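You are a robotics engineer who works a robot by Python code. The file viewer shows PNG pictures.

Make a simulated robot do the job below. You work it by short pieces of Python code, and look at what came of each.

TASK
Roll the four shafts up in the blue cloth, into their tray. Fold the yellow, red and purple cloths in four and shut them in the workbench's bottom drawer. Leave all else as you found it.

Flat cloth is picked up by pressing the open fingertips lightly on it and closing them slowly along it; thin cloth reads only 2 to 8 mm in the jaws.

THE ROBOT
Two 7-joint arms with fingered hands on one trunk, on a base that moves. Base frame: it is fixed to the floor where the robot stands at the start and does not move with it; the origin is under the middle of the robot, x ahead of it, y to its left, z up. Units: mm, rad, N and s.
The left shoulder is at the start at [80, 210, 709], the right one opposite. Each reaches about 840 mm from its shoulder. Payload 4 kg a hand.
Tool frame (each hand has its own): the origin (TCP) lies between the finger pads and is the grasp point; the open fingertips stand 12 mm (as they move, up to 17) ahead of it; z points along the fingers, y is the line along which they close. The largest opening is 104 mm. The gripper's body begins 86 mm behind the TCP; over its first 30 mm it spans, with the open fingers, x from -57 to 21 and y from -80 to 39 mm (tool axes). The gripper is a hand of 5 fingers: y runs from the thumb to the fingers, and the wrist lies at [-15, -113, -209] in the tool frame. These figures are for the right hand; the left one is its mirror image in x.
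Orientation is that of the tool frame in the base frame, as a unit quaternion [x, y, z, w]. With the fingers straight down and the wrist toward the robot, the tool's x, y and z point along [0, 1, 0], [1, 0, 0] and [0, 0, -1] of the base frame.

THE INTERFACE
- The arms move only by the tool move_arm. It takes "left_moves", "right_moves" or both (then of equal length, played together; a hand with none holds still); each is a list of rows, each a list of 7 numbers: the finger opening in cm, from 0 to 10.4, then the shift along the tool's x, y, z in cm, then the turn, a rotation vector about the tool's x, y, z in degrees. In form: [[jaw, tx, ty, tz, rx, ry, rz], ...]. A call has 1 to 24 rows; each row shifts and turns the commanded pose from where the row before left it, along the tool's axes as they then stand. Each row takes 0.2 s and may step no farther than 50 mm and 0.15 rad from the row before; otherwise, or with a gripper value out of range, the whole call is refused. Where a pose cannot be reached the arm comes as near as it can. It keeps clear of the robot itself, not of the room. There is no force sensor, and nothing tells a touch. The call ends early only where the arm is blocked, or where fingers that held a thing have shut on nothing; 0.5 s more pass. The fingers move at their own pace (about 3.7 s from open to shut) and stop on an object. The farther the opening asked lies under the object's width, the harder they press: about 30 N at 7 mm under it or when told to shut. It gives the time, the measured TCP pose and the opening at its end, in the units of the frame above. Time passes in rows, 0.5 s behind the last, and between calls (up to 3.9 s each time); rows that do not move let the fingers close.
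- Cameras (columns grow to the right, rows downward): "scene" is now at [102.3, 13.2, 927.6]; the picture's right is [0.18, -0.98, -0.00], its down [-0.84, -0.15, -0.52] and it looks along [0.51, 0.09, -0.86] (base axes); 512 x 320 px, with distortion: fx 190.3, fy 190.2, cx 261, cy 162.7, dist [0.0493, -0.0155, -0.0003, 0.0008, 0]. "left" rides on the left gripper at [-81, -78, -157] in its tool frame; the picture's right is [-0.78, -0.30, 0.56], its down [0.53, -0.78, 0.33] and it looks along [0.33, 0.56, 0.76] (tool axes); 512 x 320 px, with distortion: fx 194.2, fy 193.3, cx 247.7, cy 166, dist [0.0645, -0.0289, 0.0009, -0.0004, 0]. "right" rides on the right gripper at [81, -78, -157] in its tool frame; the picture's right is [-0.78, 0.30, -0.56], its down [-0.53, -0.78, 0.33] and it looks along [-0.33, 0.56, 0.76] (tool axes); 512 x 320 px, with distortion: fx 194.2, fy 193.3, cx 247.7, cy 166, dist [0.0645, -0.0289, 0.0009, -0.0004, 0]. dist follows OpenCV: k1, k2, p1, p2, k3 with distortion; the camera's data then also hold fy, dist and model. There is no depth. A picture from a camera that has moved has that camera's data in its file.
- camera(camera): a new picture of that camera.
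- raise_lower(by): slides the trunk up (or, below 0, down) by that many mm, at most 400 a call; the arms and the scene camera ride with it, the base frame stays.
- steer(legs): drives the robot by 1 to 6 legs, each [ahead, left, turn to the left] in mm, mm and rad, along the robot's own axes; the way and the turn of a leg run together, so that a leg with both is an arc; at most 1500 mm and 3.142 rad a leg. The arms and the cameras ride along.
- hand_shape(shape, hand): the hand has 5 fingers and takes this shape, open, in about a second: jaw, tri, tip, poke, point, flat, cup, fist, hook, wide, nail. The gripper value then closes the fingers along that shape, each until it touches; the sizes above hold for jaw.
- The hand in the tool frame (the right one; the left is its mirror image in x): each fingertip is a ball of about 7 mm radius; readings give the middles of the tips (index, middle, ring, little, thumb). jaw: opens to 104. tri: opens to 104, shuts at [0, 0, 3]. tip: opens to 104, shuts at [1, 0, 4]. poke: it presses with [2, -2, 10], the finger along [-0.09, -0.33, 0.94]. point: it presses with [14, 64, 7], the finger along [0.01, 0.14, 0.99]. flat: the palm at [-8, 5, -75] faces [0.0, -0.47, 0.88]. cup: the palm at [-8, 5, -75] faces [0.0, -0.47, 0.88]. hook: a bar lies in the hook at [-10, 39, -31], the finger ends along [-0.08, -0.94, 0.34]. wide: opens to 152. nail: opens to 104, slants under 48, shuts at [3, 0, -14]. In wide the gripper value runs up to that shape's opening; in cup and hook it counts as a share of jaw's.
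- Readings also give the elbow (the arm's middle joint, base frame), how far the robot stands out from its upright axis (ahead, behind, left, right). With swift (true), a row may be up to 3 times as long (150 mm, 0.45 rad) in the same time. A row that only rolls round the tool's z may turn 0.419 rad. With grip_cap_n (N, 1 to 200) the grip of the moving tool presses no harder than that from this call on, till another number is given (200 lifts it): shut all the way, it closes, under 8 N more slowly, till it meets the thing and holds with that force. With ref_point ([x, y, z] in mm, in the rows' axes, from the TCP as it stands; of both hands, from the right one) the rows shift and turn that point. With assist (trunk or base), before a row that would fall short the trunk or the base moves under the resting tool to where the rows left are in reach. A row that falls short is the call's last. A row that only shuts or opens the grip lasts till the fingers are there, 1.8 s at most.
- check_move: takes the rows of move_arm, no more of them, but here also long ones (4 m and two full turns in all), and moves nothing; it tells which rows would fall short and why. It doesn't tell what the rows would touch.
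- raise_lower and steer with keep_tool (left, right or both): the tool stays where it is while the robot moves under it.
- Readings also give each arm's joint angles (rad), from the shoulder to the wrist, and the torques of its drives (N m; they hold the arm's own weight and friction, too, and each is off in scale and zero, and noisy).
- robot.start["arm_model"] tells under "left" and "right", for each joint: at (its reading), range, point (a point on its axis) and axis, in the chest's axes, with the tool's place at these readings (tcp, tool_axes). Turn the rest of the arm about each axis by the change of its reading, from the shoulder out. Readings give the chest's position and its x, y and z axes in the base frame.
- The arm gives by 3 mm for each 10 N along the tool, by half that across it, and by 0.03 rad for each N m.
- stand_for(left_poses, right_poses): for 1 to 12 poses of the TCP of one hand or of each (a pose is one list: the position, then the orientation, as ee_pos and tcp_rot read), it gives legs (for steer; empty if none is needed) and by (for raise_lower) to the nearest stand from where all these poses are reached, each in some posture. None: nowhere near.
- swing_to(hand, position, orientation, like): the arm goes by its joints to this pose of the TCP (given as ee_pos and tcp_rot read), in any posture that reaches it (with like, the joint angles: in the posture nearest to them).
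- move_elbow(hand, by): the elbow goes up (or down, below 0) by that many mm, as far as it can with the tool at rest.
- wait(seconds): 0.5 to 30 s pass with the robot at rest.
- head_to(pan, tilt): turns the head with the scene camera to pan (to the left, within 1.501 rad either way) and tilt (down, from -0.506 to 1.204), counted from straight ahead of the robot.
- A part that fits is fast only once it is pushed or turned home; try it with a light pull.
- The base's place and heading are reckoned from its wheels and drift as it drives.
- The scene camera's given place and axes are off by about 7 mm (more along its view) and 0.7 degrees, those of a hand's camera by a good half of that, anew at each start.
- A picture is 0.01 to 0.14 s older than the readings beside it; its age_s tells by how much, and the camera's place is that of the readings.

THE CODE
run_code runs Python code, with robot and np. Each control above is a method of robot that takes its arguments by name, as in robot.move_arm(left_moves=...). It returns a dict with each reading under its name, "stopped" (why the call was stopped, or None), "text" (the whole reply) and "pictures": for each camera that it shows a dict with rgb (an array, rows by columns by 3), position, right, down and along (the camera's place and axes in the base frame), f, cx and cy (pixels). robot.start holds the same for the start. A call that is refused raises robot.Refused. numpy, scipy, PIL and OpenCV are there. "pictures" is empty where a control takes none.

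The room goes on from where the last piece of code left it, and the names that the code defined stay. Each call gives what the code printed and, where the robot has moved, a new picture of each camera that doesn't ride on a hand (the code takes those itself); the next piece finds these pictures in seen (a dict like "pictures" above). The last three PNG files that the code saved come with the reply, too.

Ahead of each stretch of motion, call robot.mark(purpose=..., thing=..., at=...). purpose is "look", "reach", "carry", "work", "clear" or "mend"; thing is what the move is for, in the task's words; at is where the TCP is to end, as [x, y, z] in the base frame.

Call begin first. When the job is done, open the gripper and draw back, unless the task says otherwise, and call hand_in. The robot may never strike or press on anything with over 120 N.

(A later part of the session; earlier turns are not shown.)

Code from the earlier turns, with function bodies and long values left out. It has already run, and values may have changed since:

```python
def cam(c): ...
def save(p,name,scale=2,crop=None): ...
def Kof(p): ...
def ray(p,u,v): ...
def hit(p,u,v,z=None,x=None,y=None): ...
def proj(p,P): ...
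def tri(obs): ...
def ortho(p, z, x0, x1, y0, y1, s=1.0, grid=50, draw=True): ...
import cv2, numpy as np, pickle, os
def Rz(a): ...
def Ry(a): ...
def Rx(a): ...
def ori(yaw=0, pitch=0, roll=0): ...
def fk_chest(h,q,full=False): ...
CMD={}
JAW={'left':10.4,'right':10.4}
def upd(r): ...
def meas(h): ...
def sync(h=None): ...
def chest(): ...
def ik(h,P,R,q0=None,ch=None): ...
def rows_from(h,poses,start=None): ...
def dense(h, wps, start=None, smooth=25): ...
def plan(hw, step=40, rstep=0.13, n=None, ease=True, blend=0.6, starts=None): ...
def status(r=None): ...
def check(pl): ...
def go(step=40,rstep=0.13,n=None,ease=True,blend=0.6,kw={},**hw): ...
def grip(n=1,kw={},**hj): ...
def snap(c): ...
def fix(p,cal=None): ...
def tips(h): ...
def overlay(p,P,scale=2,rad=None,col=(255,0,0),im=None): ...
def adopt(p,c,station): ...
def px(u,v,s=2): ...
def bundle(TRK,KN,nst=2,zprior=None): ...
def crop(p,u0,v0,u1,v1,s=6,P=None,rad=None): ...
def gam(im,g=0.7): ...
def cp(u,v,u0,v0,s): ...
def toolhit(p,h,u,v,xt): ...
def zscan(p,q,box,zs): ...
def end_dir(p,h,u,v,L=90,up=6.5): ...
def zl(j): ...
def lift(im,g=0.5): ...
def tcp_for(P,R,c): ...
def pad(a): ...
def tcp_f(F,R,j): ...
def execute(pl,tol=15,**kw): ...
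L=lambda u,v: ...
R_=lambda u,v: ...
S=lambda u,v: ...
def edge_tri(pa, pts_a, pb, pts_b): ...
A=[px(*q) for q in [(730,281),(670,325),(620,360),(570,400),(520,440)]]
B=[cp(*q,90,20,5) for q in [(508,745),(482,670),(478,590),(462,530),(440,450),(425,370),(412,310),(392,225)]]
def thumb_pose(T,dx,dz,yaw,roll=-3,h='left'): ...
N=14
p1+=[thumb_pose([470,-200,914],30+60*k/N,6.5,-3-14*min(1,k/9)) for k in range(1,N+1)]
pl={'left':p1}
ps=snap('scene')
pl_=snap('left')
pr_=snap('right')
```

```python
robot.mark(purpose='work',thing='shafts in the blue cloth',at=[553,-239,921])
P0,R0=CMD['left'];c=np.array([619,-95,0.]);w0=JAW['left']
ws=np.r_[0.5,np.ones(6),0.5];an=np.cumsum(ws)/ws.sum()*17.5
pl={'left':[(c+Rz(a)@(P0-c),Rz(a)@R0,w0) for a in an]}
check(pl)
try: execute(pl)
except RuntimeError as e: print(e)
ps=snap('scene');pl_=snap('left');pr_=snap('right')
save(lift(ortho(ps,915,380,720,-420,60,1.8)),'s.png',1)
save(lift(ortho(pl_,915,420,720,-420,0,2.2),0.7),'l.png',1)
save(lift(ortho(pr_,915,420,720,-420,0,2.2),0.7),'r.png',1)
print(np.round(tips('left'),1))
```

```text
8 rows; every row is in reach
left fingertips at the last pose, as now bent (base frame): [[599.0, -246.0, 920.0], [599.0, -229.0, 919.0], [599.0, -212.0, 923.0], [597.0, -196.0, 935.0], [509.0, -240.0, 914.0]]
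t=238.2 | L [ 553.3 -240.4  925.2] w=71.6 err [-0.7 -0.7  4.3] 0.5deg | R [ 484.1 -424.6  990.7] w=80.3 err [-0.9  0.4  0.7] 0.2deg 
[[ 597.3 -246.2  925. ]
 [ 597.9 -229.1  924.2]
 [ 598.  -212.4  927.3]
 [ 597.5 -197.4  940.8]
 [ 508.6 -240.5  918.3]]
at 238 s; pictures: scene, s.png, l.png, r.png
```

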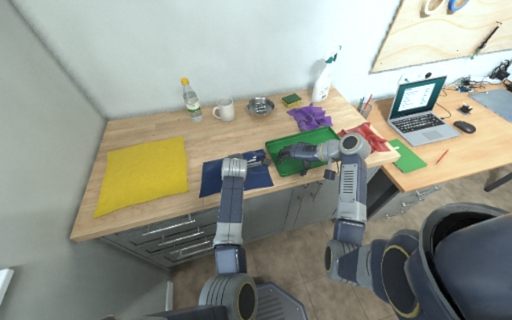

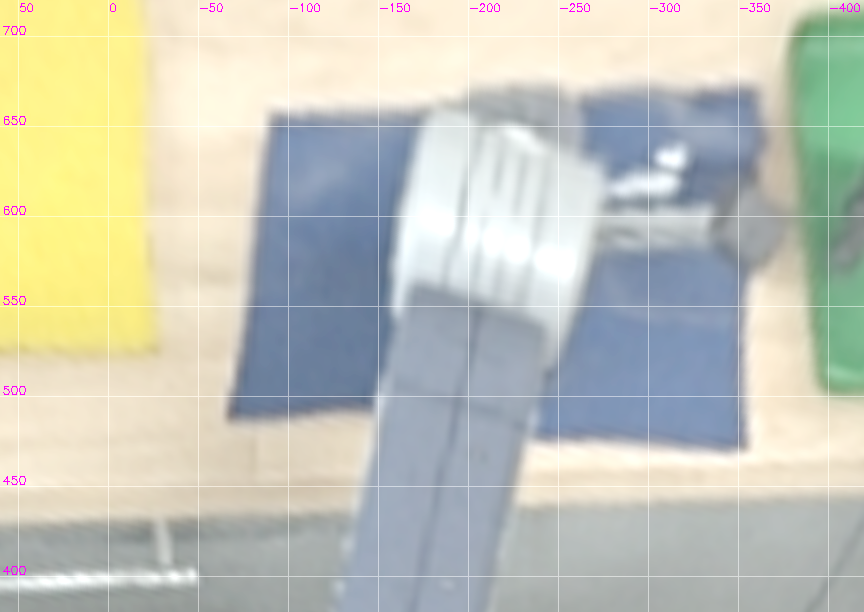

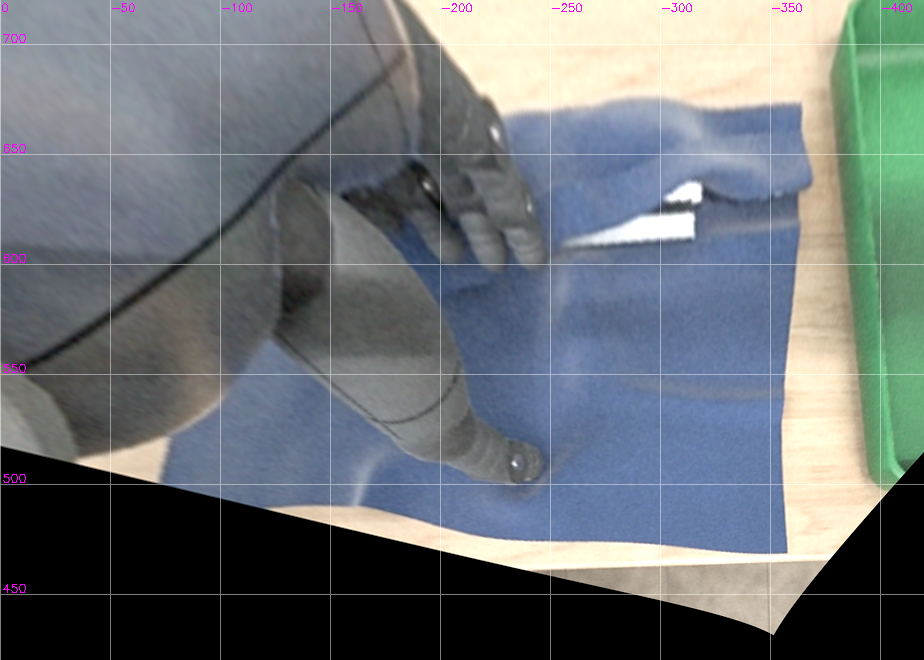

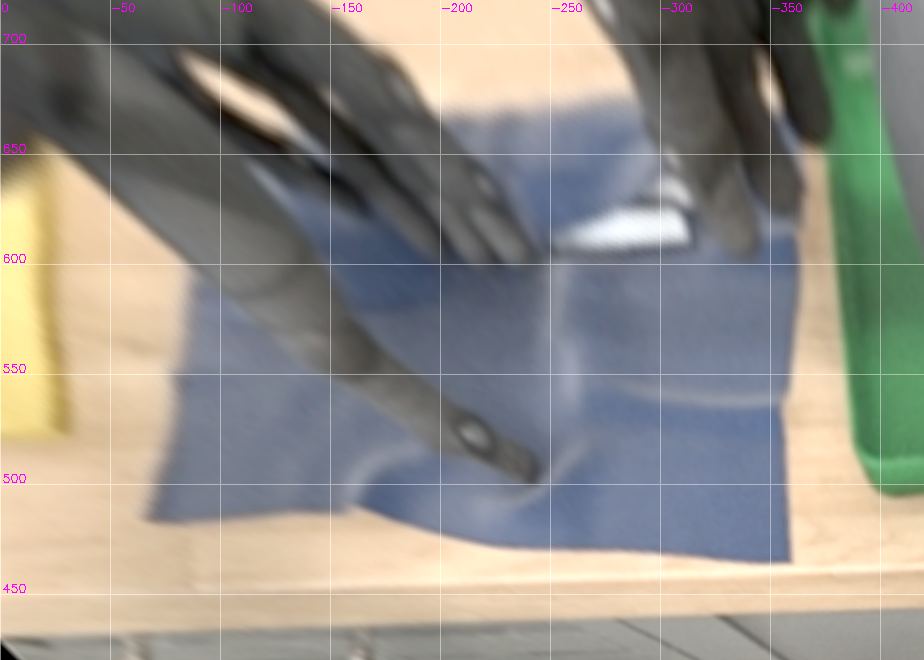

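```python
def fpose(F,w,Rm,h):
    # F: point between index and middle tip centres, laterally in line with the thumb
    return (np.array(F,float)-Rm@np.array([0,w/2+7.3,4.0]),Rm,w/10)
def edge_x(y): return 456+(-100-y)*8/220
def slide_rows(h,y,x0,pitch,zp,N,yaw=2,xend=1.5,clr=11):
    Rm=ori(yaw,pitch,0);ex=edge_x(y);c=np.cos(np.radians(pitch));out=[]
    for k in range(N+1):
        x=x0+(ex+xend-x0)*k/N
        d=(x-ex+clr)/c+ 6*(1-k/N)
        out.append(fpose([x,y,zp],max(d-15.5,0),Rm,h))
    return out
for pitch in (-45,-38):
    sl={'left':slide_rows('left',-100,507,pitch,916.5,14),'right':slide_rows('right',-319,492,pitch,915.5,14)}
    print(pitch,[round(o[2],1) for o in sl['left']],[round(o[2],1) for o in sl['right']])
    pre={h:(sl[h][0][0]+[-6,0,30],sl[h][0][1],sl[h][0][2]) for h in sl}
    Pl=CMD['left'][0];Pr=CMD['right'][0]
    pa=plan({'left':[(Pl+[-4,0,40],CMD['left'][1],7.0),([500,-150,965],ori(0,-25),7.0),pre['left']],
             'right':[(Pr+[-5,5,0],ori(40,-18),7.5),([455,-365,965],ori(15,-30),6.0),pre['right']]},step=[20,30,25])
    full={h:pa[h]+sl[h][::3]+[sl[h][-1]] for h in sl}
    check(full)
    for h in sl:
        q=None
        for P,Rm,j in full[h]: q,e1,e2,pts=ik(h,P,Rm,q)
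        print(h,np.round(q,2),round(e1,1),np.round(pts[3]),np.round(pts[5]))
```

```text
-45 [np.float64(7.8), np.float64(7.3), np.float64(6.7), np.float64(6.2), np.float64(5.6), np.float64(5.1), np.float64(4.6), np.float64(4.0), np.float64(3.5), np.float64(2.9), np.float64(2.4), np.float64(1.8), np.float64(1.3), np.float64(0.8), np.float64(0.2)] [np.float64(4.6), np.float64(4.3), np.float64(3.9), np.float64(3.6), np.float64(3.3), np.float64(3.0), np.float64(2.7), np.float64(2.4), np.float64(2.1), np.float64(1.8), np.float64(1.5), np.float64(1.2), np.float64(0.8), np.float64(0.5), np.float64(0.2)]
16 rows; every row is in reach
left fingertips at the last pose, as now bent (base frame): [[482.0, -105.0, 942.0], [482.0, -88.0, 942.0], [479.0, -71.0, 945.0], [469.0, -57.0, 956.0], [419.0, -101.0, 879.0]]
right fingertips at the last pose, as now bent (base frame): [[492.0, -312.0, 943.0], [493.0, -329.0, 943.0], [491.0, -345.0, 947.0], [482.0, -361.0, 956.0], [425.0, -320.0, 877.0]]
left [-1.61 -0.43  0.6   1.58 -1.37 -0.99  1.88] 0.0 [  61.  149. 1063.] [220. -93. 981.]
right [ 0.18 -0.37 -0.35  1.6   0.6   0.24 -0.7 ] 0.0 [ -57. -396. 1055.] [ 229. -342.  980.]
-38 [np.float64(6.9), np.float64(6.4), np.float64(5.9), np.float64(5.4), np.float64(5.0), np.float64(4.5), np.float64(4.0), np.float64(3.5), np.float64(3.0), np.float64(2.5), np.float64(2.0), np.float64(1.5), np.float64(1.0), np.float64(0.5), np.float64(0.0)] [np.float64(4.0), np.float64(3.7), np.float64(3.4), np.float64(3.2), np.float64(2.9), np.float64(2.6), np.float64(2.3), np.float64(2.0), np.float64(1.7), np.float64(1.5), np.float64(1.2), np.float64(0.9), np.float64(0.6), np.float64(0.3), np.float64(0.0)]
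16 rows; every row is in reach
left fingertips at the last pose, as now bent (base frame): [[486.0, -105.0, 939.0], [486.0, -88.0, 939.0], [483.0, -71.0, 943.0], [475.0, -57.0, 955.0], [415.0, -101.0, 885.0]]
right fingertips at the last pose, as now bent (base frame): [[496.0, -312.0, 940.0], [497.0, -329.0, 940.0], [496.0, -345.0, 944.0], [488.0, -361.0, 955.0], [422.0, -320.0, 883.0]]
left [-1.6  -0.43  0.64  1.67 -1.16 -0.93  1.68] 0.0 [  57.  148. 1062.] [ 230.  -93. 1010.]
right [ 0.57 -0.43 -0.58  1.69  0.16 -0.02 -0.4 ] 0.0 [ -56. -345. 1063.] [ 239. -342. 1009.]
at 238 s; pictures: scene
```

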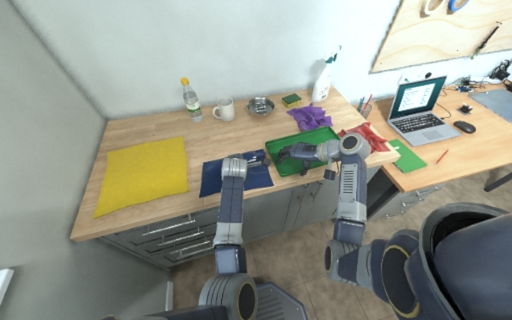

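```python
pitch=-40
sl={'left':slide_rows('left',-100,507,pitch,916.0,14),'right':slide_rows('right',-319,492,pitch,914.8,14)}
pre={h:(sl[h][0][0]+[-3,0,18],sl[h][0][1],sl[h][0][2]) for h in sl}
Pl=CMD['left'][0];Pr=CMD['right'][0]
pa=plan({'left':[(Pl+[-4,0,40],CMD['left'][1],7.0),([490,-140,965],ori(0,-25),7.0),(pre['left'][0]+[-5,-4,20],pre['left'][1],pre['left'][2]),pre['left']],
         'right':[(Pr+[-5,5,0],ori(40,-18),7.5),([455,-365,970],ori(15,-30),6.0),(pre['right'][0]+[-5,-4,20],pre['right'][1],pre['right'][2]),pre['right']]},step=[20,35,25,15])
check(pa)
robot.mark(purpose='reach',thing='blue cloth',at=[470,-100,900])
execute(pa)
ps=snap('scene');pl_=snap('left');pr_=snap('right')
save(lift(ortho(ps,911,380,720,-420,60,1.8)),'s.png',1)
save(lift(ortho(pl_,911,420,720,-420,0,2.2),0.7),'l.png',1)
save(lift(ortho(pr_,911,420,720,-420,0,2.2),0.7),'r.png',1)
print(np.round(tips('left'),1),np.round(tips('right'),1))
```

```text
11 rows; every row is in reach
left fingertips at the last pose, as now bent (base frame): [[505.0, -106.0, 935.0], [504.0, -89.0, 935.0], [502.0, -72.0, 939.0], [493.0, -58.0, 950.0], [436.0, -102.0, 878.0]]
right fingertips at the last pose, as now bent (base frame): [[503.0, -312.0, 946.0], [504.0, -329.0, 946.0], [502.0, -345.0, 949.0], [494.0, -362.0, 960.0], [431.0, -321.0, 886.0]]
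t=241.5 | L [ 468.7 -101.4  909.2] w=71.3 err [ 0.2 -0.2 -0.2] 0.1deg | R [ 465.  -319.7  918.1] w=40.3 err [0.  0.1 0.3] 0.3deg 
[[ 502.9 -105.4  932.8]
 [ 503.9  -89.1  934.7]
 [ 500.3  -73.1  937. ]
 [ 491.3  -57.3  947.4]
 [ 437.6 -102.6  879. ]] [[ 488.9 -313.   933. ]
 [ 489.8 -329.4  932.5]
 [ 487.8 -346.   936.4]
 [ 482.5 -360.6  947.8]
 [ 444.3 -319.9  896.8]]
at 242 s; pictures: scene, s.png, l.png, r.png
```

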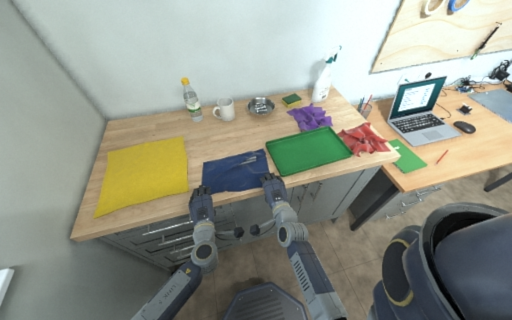

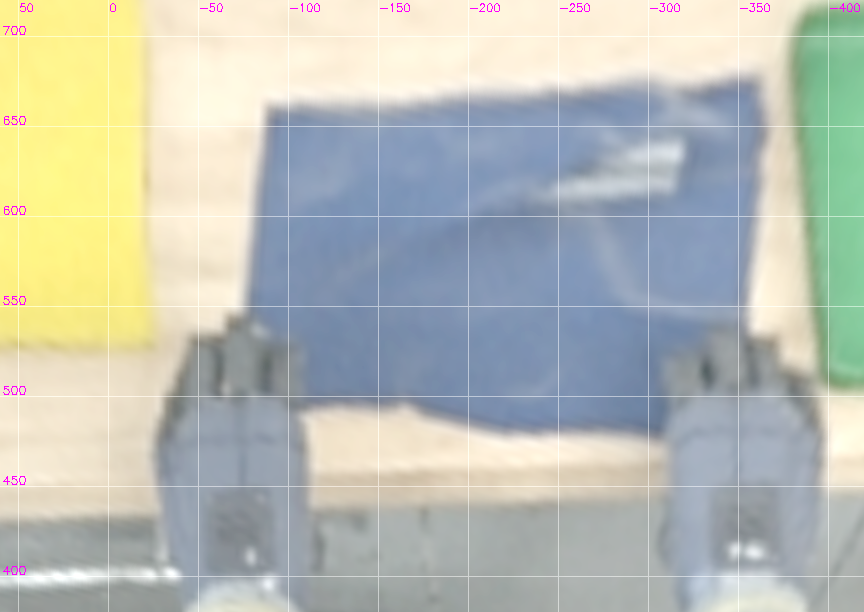

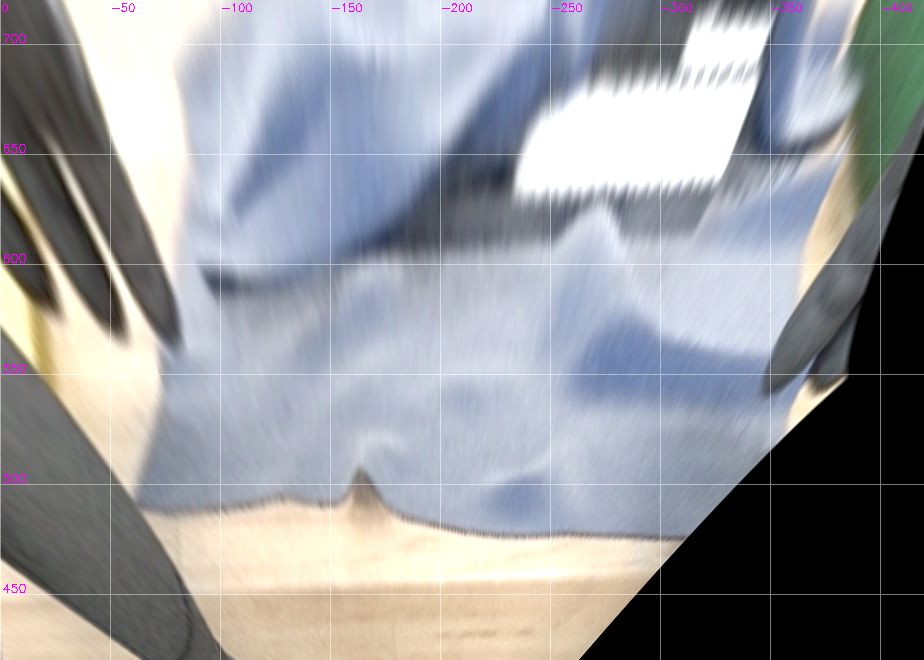

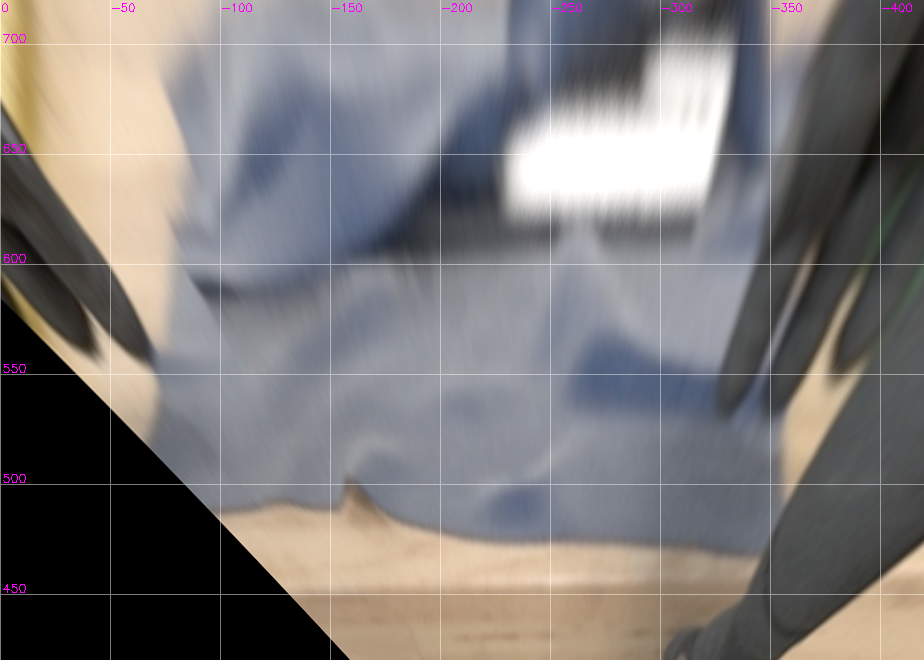

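```python
robot.mark(purpose='work',thing='blue cloth',at=[452,-100,915])
pl={}
for h in sl:
    s0=sl[h][0];last=sl[h][-1]
    rows=[(s0[0]+[-1.5,0,8],s0[1],s0[2]),(s0[0]+[0,0,2],s0[1],s0[2]),s0]+sl[h][1:]
    rows=[(P,Rm,(0.0 if j<1.2 else j)) for P,Rm,j in rows]
    rows+=[(last[0]+[-1,0,2],last[1],0.0),(last[0]+[-2,0,4],last[1],0.0),(last[0]+[-2,0,5],last[1],0.0)]
    pl[h]=rows
try: execute(pl,grip_cap_n=25)
except RuntimeError as e: print(e)
ps=snap('scene');pl_=snap('left');pr_=snap('right')
save(lift(ortho(ps,911,380,720,-420,60,1.8)),'s.png',1)
save(lift(pl_['rgb'],0.6),'l.png');save(lift(pr_['rgb'],0.6),'r.png')
print(np.round(tips('left'),1),np.round(tips('right'),1))
```

```text
t=246.0 | L [ 446.4 -100.9  918.7] w=0.0 err [-0.6 -0.6 -0.4] 0.1deg | R [ 455.  -319.   918.1] w=1.8 err [0.  0.3 0.2] 0.2deg 
[[ 447.5 -109.6  915. ]
 [ 449.8  -89.1  915.6]
 [ 445.5  -72.9  918.5]
 [ 438.4  -58.1  929.7]
 [ 446.1 -100.4  915. ]] [[ 463.1 -310.3  921.7]
 [ 461.3 -330.   918.8]
 [ 458.2 -346.1  920.3]
 [ 451.9 -361.4  930.9]
 [ 454.9 -316.2  917.8]]
at 246 s; pictures: scene, s.png, l.png, r.png
```

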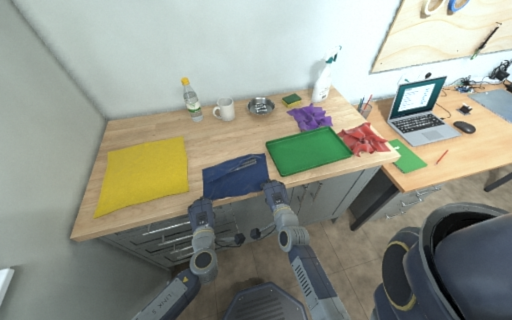

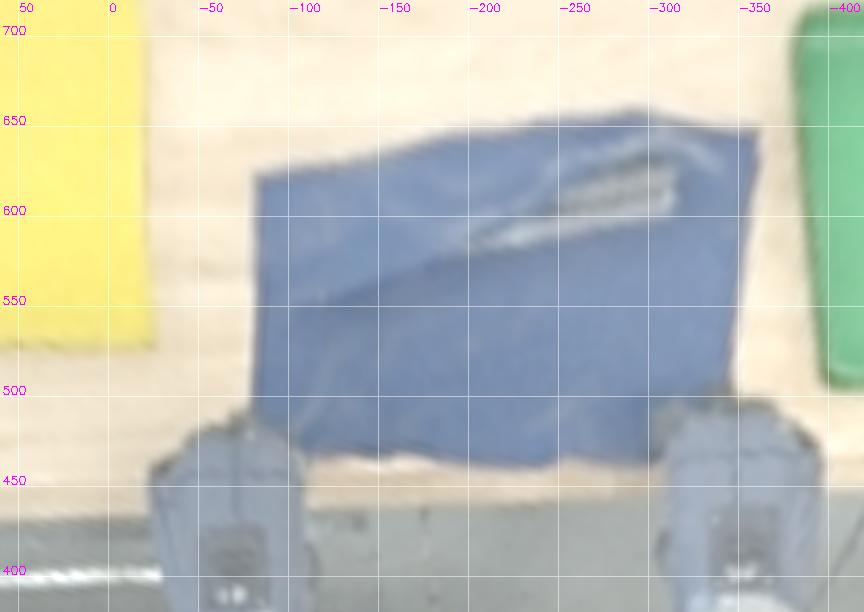

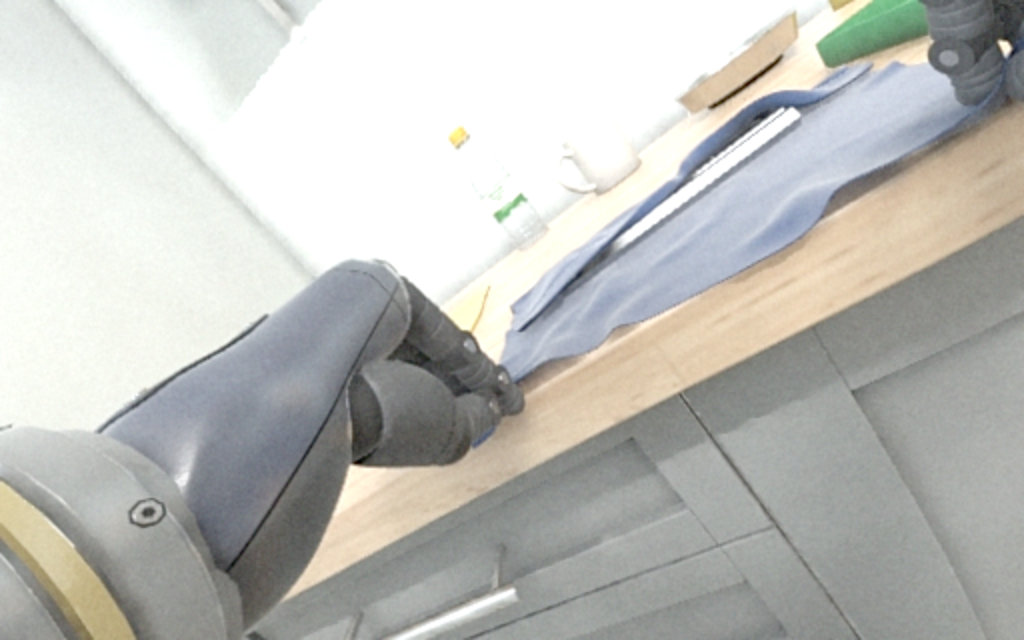

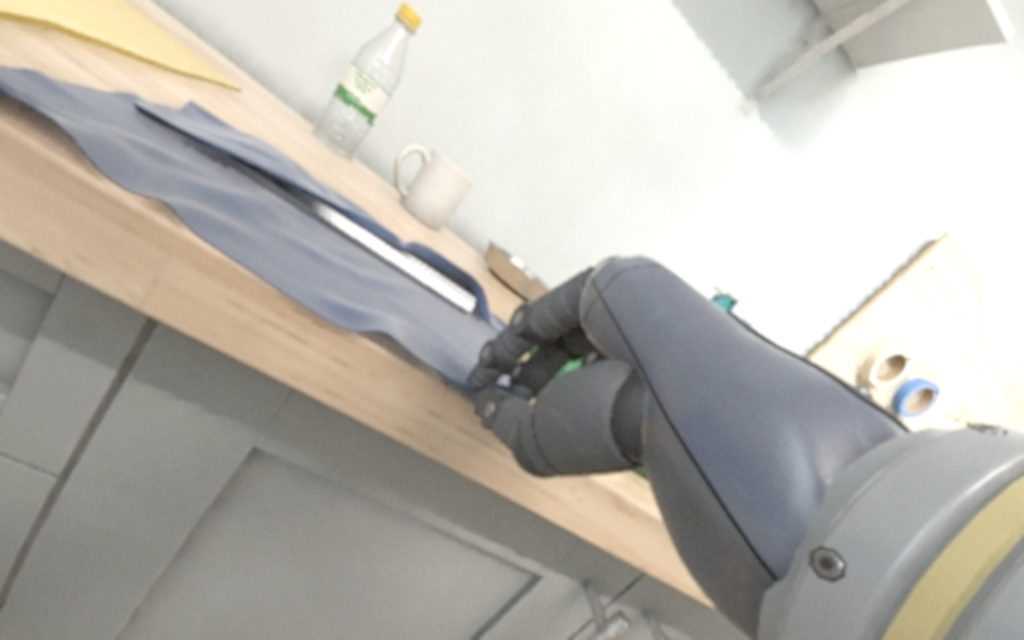

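```python
save(lift(crop(pl_,195,135,305,245,8),0.7),'l.png',1)
save(lift(crop(pr_,200,130,310,240,8),0.6),'r.png',1)
save(lift(crop(pl_,430,0,512,80,10),0.7),'s.png',1)
```

```text
at 246 s; pictures: l.png, r.png, s.png
```

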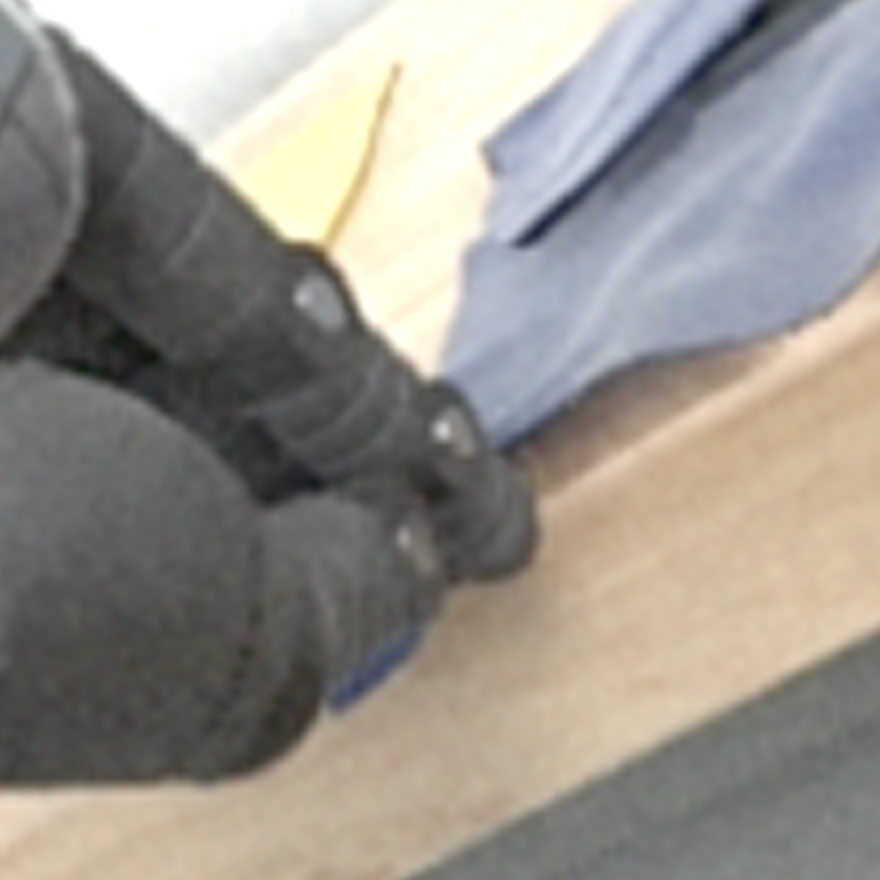

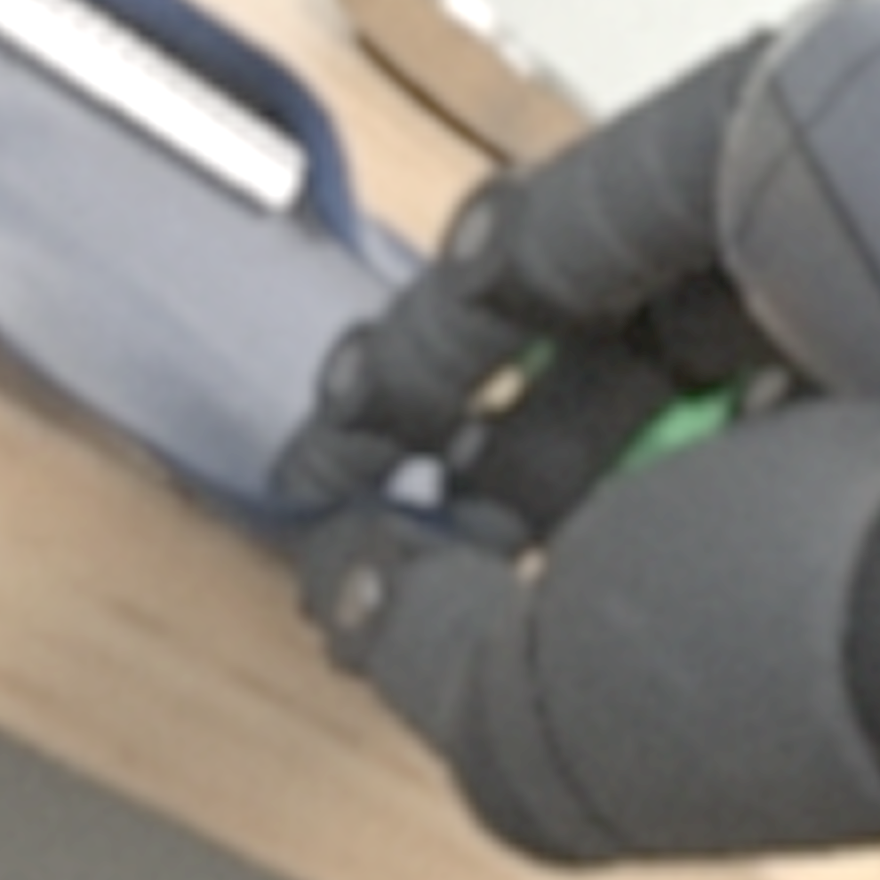

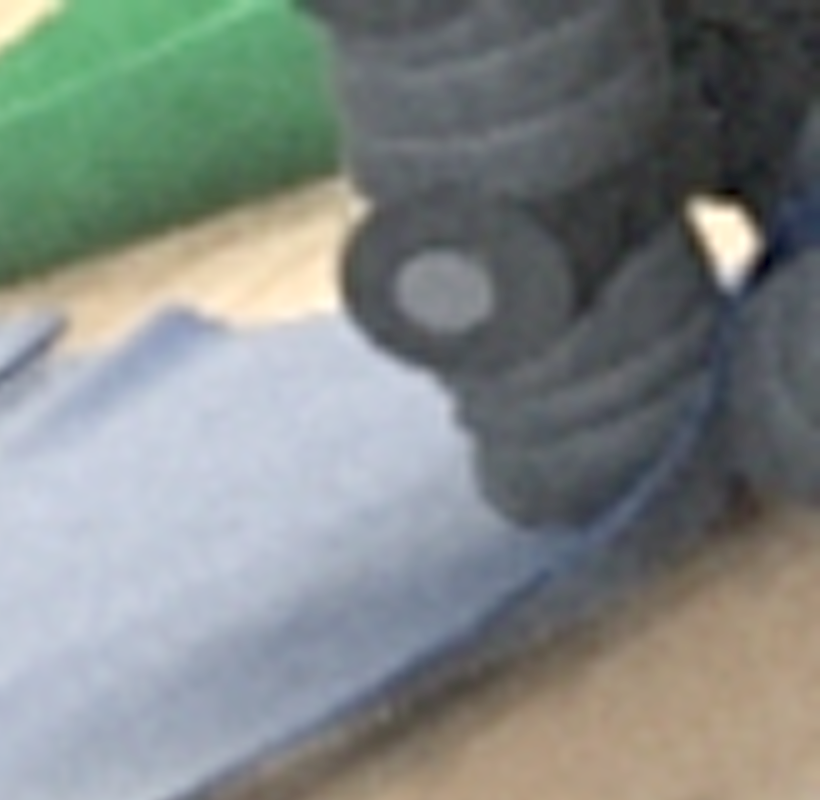

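```python
X,res=tri([(pl_,*px(800,119)),(pr_,*px(470,312))]);print(X,res)
Xa=hit(pl_,*px(640,238),z=X[2]);Xb=hit(pr_,*px(330,222),z=X[2]);print(Xa,Xb)
def fold_arc(h,H,u,bias,pend,yawend,N=16,zend=927,loss=22):
    P0,R0=CMD[h];d=(H-P0)[:2]@u[:2];foot=P0+d*u;out=[]
    ws=np.r_[0.6,np.ones(N-2),0.5];ts=np.cumsum(ws)/ws.sum()
    for t in ts:
        th=np.pi*t
        r=d-loss*t**1.2-8*np.sin(th)
        P=foot-u*r*np.cos(th);P[2]=P0[2]*(1-t)+zend*t+0.86*r*np.sin(th)**0.9 if t<1 else zend
        out.append((P+np.array([0,bias*t,0]),ori(2+(yawend-2)*t,-40+(pend+40)*t,0),0.0))
    print(h,round(d,1),np.round(out[-1][0],1))
    return out
an=np.radians(10);u=np.array([np.cos(an),np.sin(an),0])
H=np.array([X[0],X[1],917])
pf={h:fold_arc(h,H,u,-10,8,14) for h in('left','right')}
check(pf)
```

```text
[ 606.552 -316.267  913.126] [0.2 0.2]
[ 581.468 -200.257  913.126] [ 586.601 -193.444  913.126]
left 119.6 [660.9 -72.6 927. ]
right 149.8 [ 728.3 -281.1  927. ]
16 rows; right hand would fall short: row 15, 16 (row 15: joint 4 at its end (1 is at the shoulder); short by 7.0 mm and 0.017 rad; the last pose is in reach with the trunk moved by -100.0 mm; with assist the robot looks for a place from which the rows are in reach)
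left fingertips at the last pose, as now bent (base frame): [[660.0, -81.0, 925.0], [659.0, -62.0, 923.0], [653.0, -46.0, 928.0], [653.0, -31.0, 939.0], [662.0, -71.0, 927.0]]
right fingertips at the last pose, as now bent (base frame): [[734.0, -270.0, 922.0], [735.0, -290.0, 924.0], [737.0, -306.0, 927.0], [745.0, -321.0, 939.0], [727.0, -279.0, 927.0]]
at 246 s; pictures: scene
```

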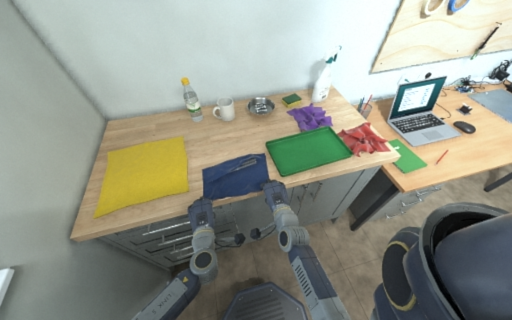

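```python
for z in (915,917.5):
    print(z,[np.round(hit(p,*px(*q),z=z),0)[:2] for p,q in [(pl_,(800,119)),(pl_,(640,238)),(pr_,(470,312)),(pr_,(330,222))]])
save(lift(ortho(ps,918,520,700,-380,-60,3)),'s.png',1)
H=np.array([595,-311,917.])
pf={'left':fold_arc('left',H,u,-10,4,14),'right':fold_arc('right',H,u,-10,0,14)}
check(pf)
```

```text
915 [array([ 598., -313.]), array([ 574., -200.]), array([ 599., -315.]), array([ 579., -195.])]
917.5 [array([ 588., -309.]), array([ 565., -200.]), array([ 589., -312.]), array([ 569., -196.])]
left 109.1 [640.3 -76.2 927. ]
right 139.3 [ 707.7 -284.7  927. ]
16 rows; every row is in reach
left fingertips at the last pose, as now bent (base frame): [[639.0, -84.0, 925.0], [639.0, -66.0, 924.0], [633.0, -50.0, 928.0], [632.0, -34.0, 940.0], [641.0, -74.0, 927.0]]
right fingertips at the last pose, as now bent (base frame): [[714.0, -274.0, 923.0], [715.0, -294.0, 924.0], [717.0, -310.0, 927.0], [723.0, -325.0, 940.0], [707.0, -283.0, 927.0]]
at 246 s; pictures: scene, s.png
```

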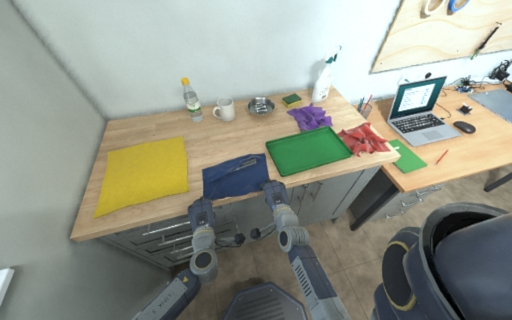

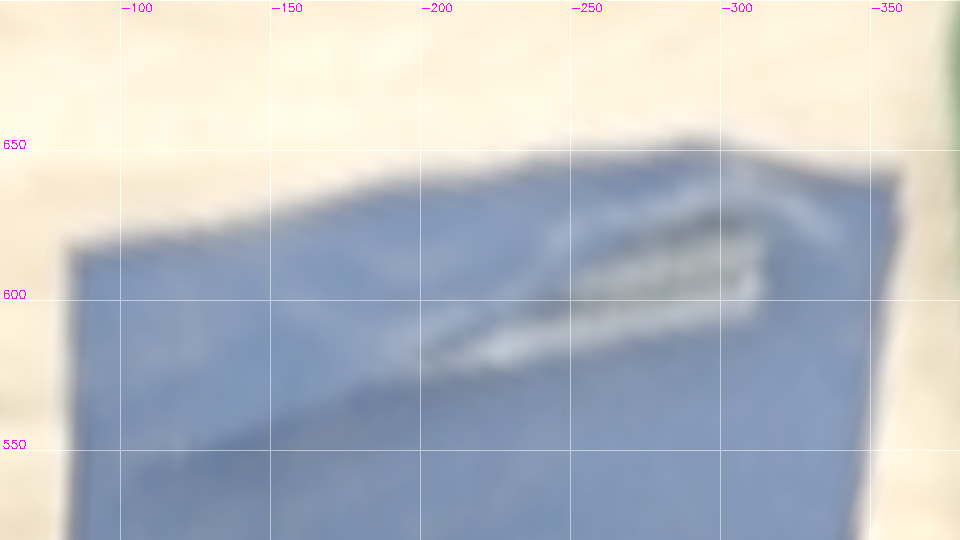

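```python
H=np.array([592,-311,917.])
pf={'left':fold_arc('left',H,u,-10,4,14),'right':fold_arc('right',H,u,-10,0,14)}
robot.mark(purpose='work',thing='blue cloth',at=[634,-77,927])
try: execute({h:pf[h][:7] for h in pf})
except RuntimeError as e: print(e)
ps=snap('scene');pl_=snap('left');pr_=snap('right')
save(lift(crop(ps,170,120,310,230,7),0.6),'s.png',1)
save(lift(pl_['rgb'],0.6),'l.png');save(lift(pr_['rgb'],0.6),'r.png')
```

```text
left 106.2 [634.5 -77.2 927. ]
right 136.4 [ 701.9 -285.8  927. ]
t=249.4 | L [534.3 -90.4 998.5] w=0.0 err [ 0.1 -1.1 -0.3] 0.2deg | R [ 566.  -303.5 1024. ] w=0.7 err [-0.   0.6  0.4] 0.1deg
at 250 s; pictures: scene, s.png, l.png, r.png
```

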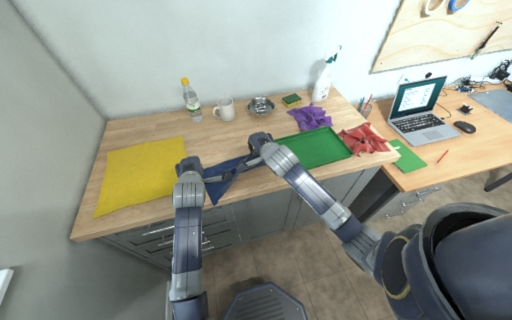

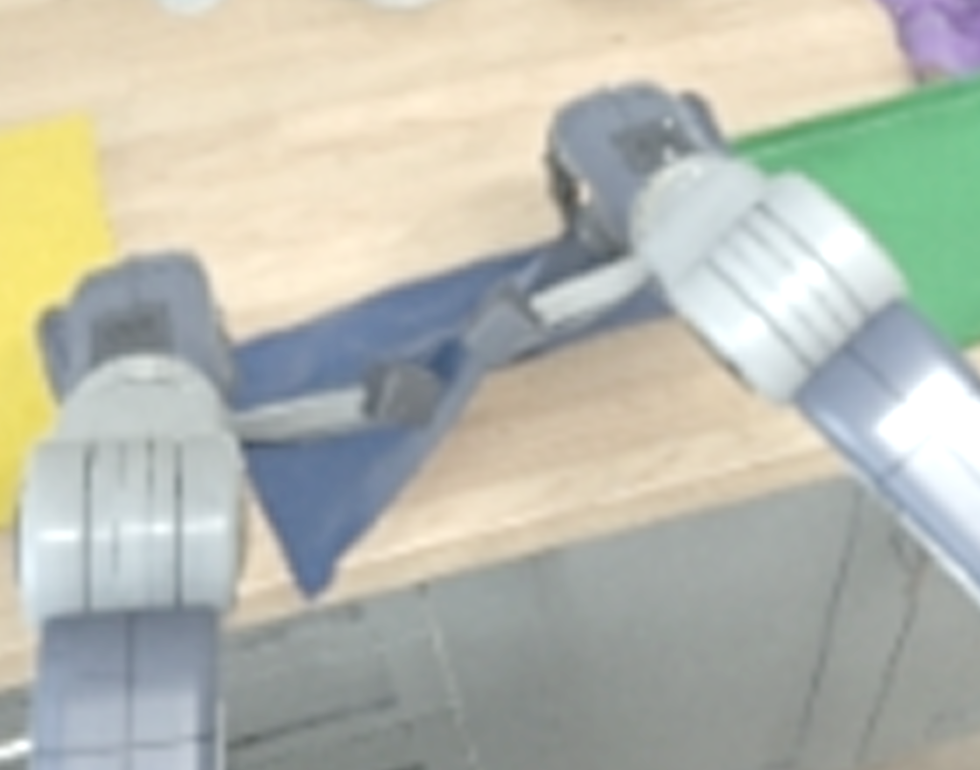

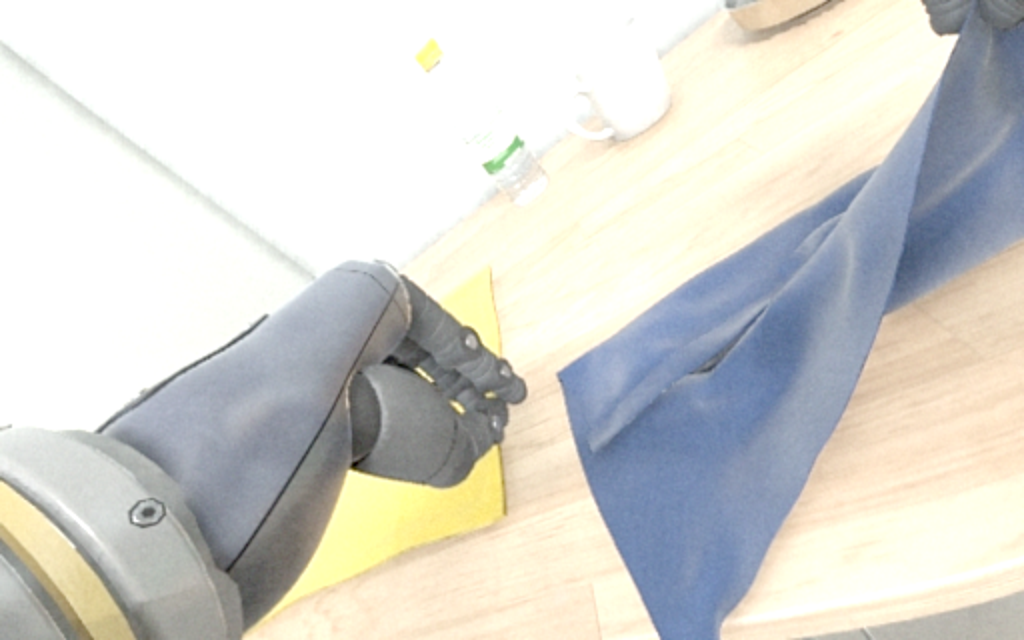

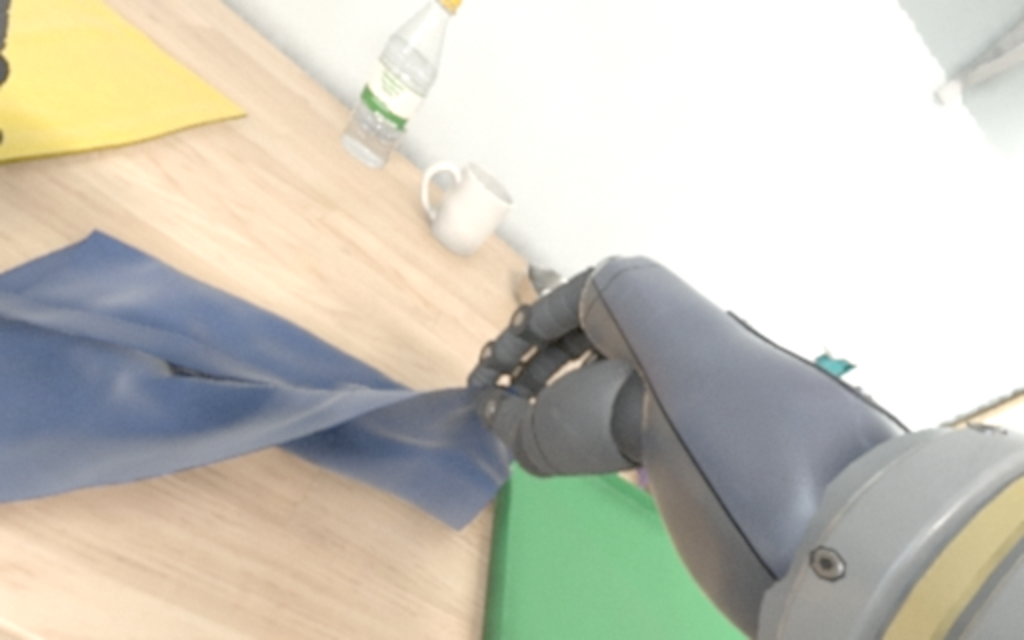

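```python
def edge_tri(pa,pts_a,pb,pts_b,zr=(895,1030)):
    out=[]
    B=np.array(pts_b,float);Bd=np.concatenate([np.linspace(B[i],B[i+1],60) for i in range(len(B)-1)])
    for u_,v_ in pts_a:
        zs=np.arange(*zr,0.5);X=np.array([hit(pa,u_,v_,z=z) for z in zs]);uv=proj(pb,X)
        d=np.linalg.norm(uv[:,None]-Bd[None],axis=2).min(1);k=d.argmin();out.append((np.round(X[k],1),round(float(d[k]),1)))
    return out
A=[px(*q) for q in [(720,630),(748,590),(770,545),(810,475),(860,375),(900,260)]]
B=[px(*q) for q in [(0,501),(130,478),(270,447),(360,420),(470,388)]]
Sx=[cp(*q,170,120,7) for q in [(312,598),(328,590),(338,562),(400,490),(450,425),(480,375)]]
print(*edge_tri(pl_,A,pr_,B),sep='\n');print();print(*edge_tri(pl_,A,ps,Sx),sep='\n')
print('corner',hit(ps,*cp(312,598,170,120,7),z=908),'left side',hit(pl_,*px(660,638),z=911),hit(pl_,*px(595,490),z=911),hit(pl_,*px(558,376),z=914))
save(lift(ortho(pl_,911,420,720,-420,0,2.2),0.7),'l.png',1)
save(lift(ortho(ps,911,400,720,-420,0,2.2),0.7),'s.png',1)
```

```text
(array([ 435.9, -163. , 1021. ]), 24.4)
(array([ 441.7, -169.9, 1019. ]), 40.0)
(array([ 486.8, -162.7,  895. ]), 11.4)
(array([ 489.8, -190.2,  945.5]), 0.2)
(array([ 507.5, -217.9,  966. ]), 0.1)
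(array([ 533.7, -245.5,  979.5]), 0.0)

(array([ 452.7, -140. ,  932.5]), 0.0)
(array([ 460.2, -155.9,  943.5]), 0.0)
(array([ 471.5, -168.4,  944.5]), 0.0)
(array([ 484.3, -190. ,  958.5]), 0.0)
(array([ 500.1, -215.4,  978.5]), 0.0)
(array([ 491.7, -224.7, 1029.5]), 3.0)
corner [ 445.218 -117.963  908.   ] left side [ 456.558 -109.6    911.   ] [524.837 -92.646 911.   ] [616.107 -80.861 914.   ]
at 250 s; pictures: l.png, s.png
```

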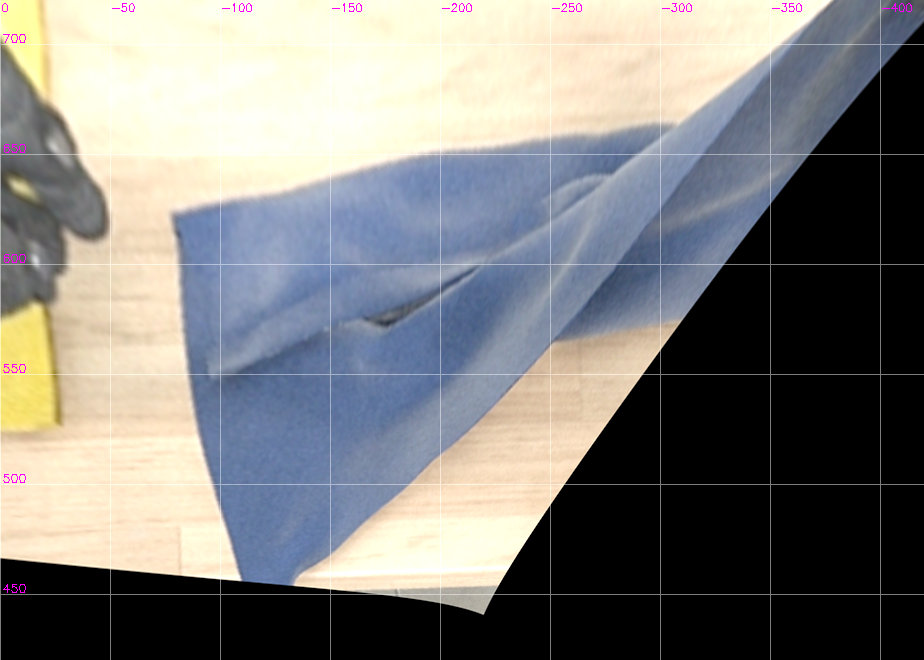

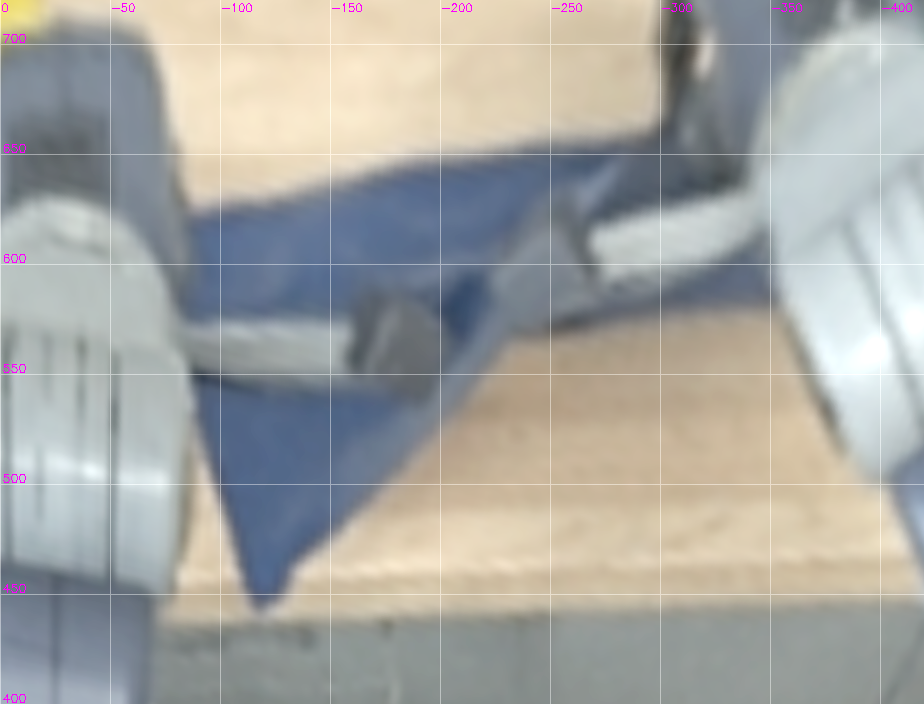

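```python
def tpose(T,w,Rm):
    return (np.array(T,float)-Rm@np.array([0,-(w/2+8.5),3.4]),Rm,w/10)
Rp=ori(4,-42,0)
robot.mark(purpose='mend',thing='blue cloth',at=[497,-160,927])
pl=plan({'left':[([478,-130,985],ori(4,-36),2.2),tpose([436,-163,925],36,Rp),tpose([446,-165,917],36,Rp),tpose([462,-163,920.5],36,Rp),tpose([490,-160,921.5],36,Rp)]},step=[25,18,9,9,9],blend=0.4)
check(pl)
execute(pl)
ps=snap('scene');pl_=snap('left');pr_=snap('right')
save(lift(crop(ps,170,120,310,230,7),0.6),'s.png',1)
save(lift(pl_['rgb'],0.6),'l.png');save(lift(pr_['rgb'],0.6),'r.png')
print(np.round(tips('left'),1))
```

```text
14 rows; every row is in reach
left fingertips at the last pose, as now bent (base frame): [[512.0, -168.0, 941.0], [513.0, -146.0, 942.0], [508.0, -131.0, 945.0], [500.0, -117.0, 955.0], [504.0, -157.0, 941.0]]
t=252.8 | L [ 490.4 -166.7  948.7] w=50.0 err [-17.   -7.9   6.9] 2.8deg | R [ 560.7 -304.  1026.6] w=0.7 err [-5.3  0.1  3. ] 0.4deg 
[[ 513.2 -171.5  960.1]
 [ 512.5 -154.7  962. ]
 [ 508.4 -137.2  965.3]
 [ 502.4 -122.3  976.5]
 [ 456.7 -165.1  917.4]]
at 254 s; pictures: scene, s.png, l.png, r.png
```

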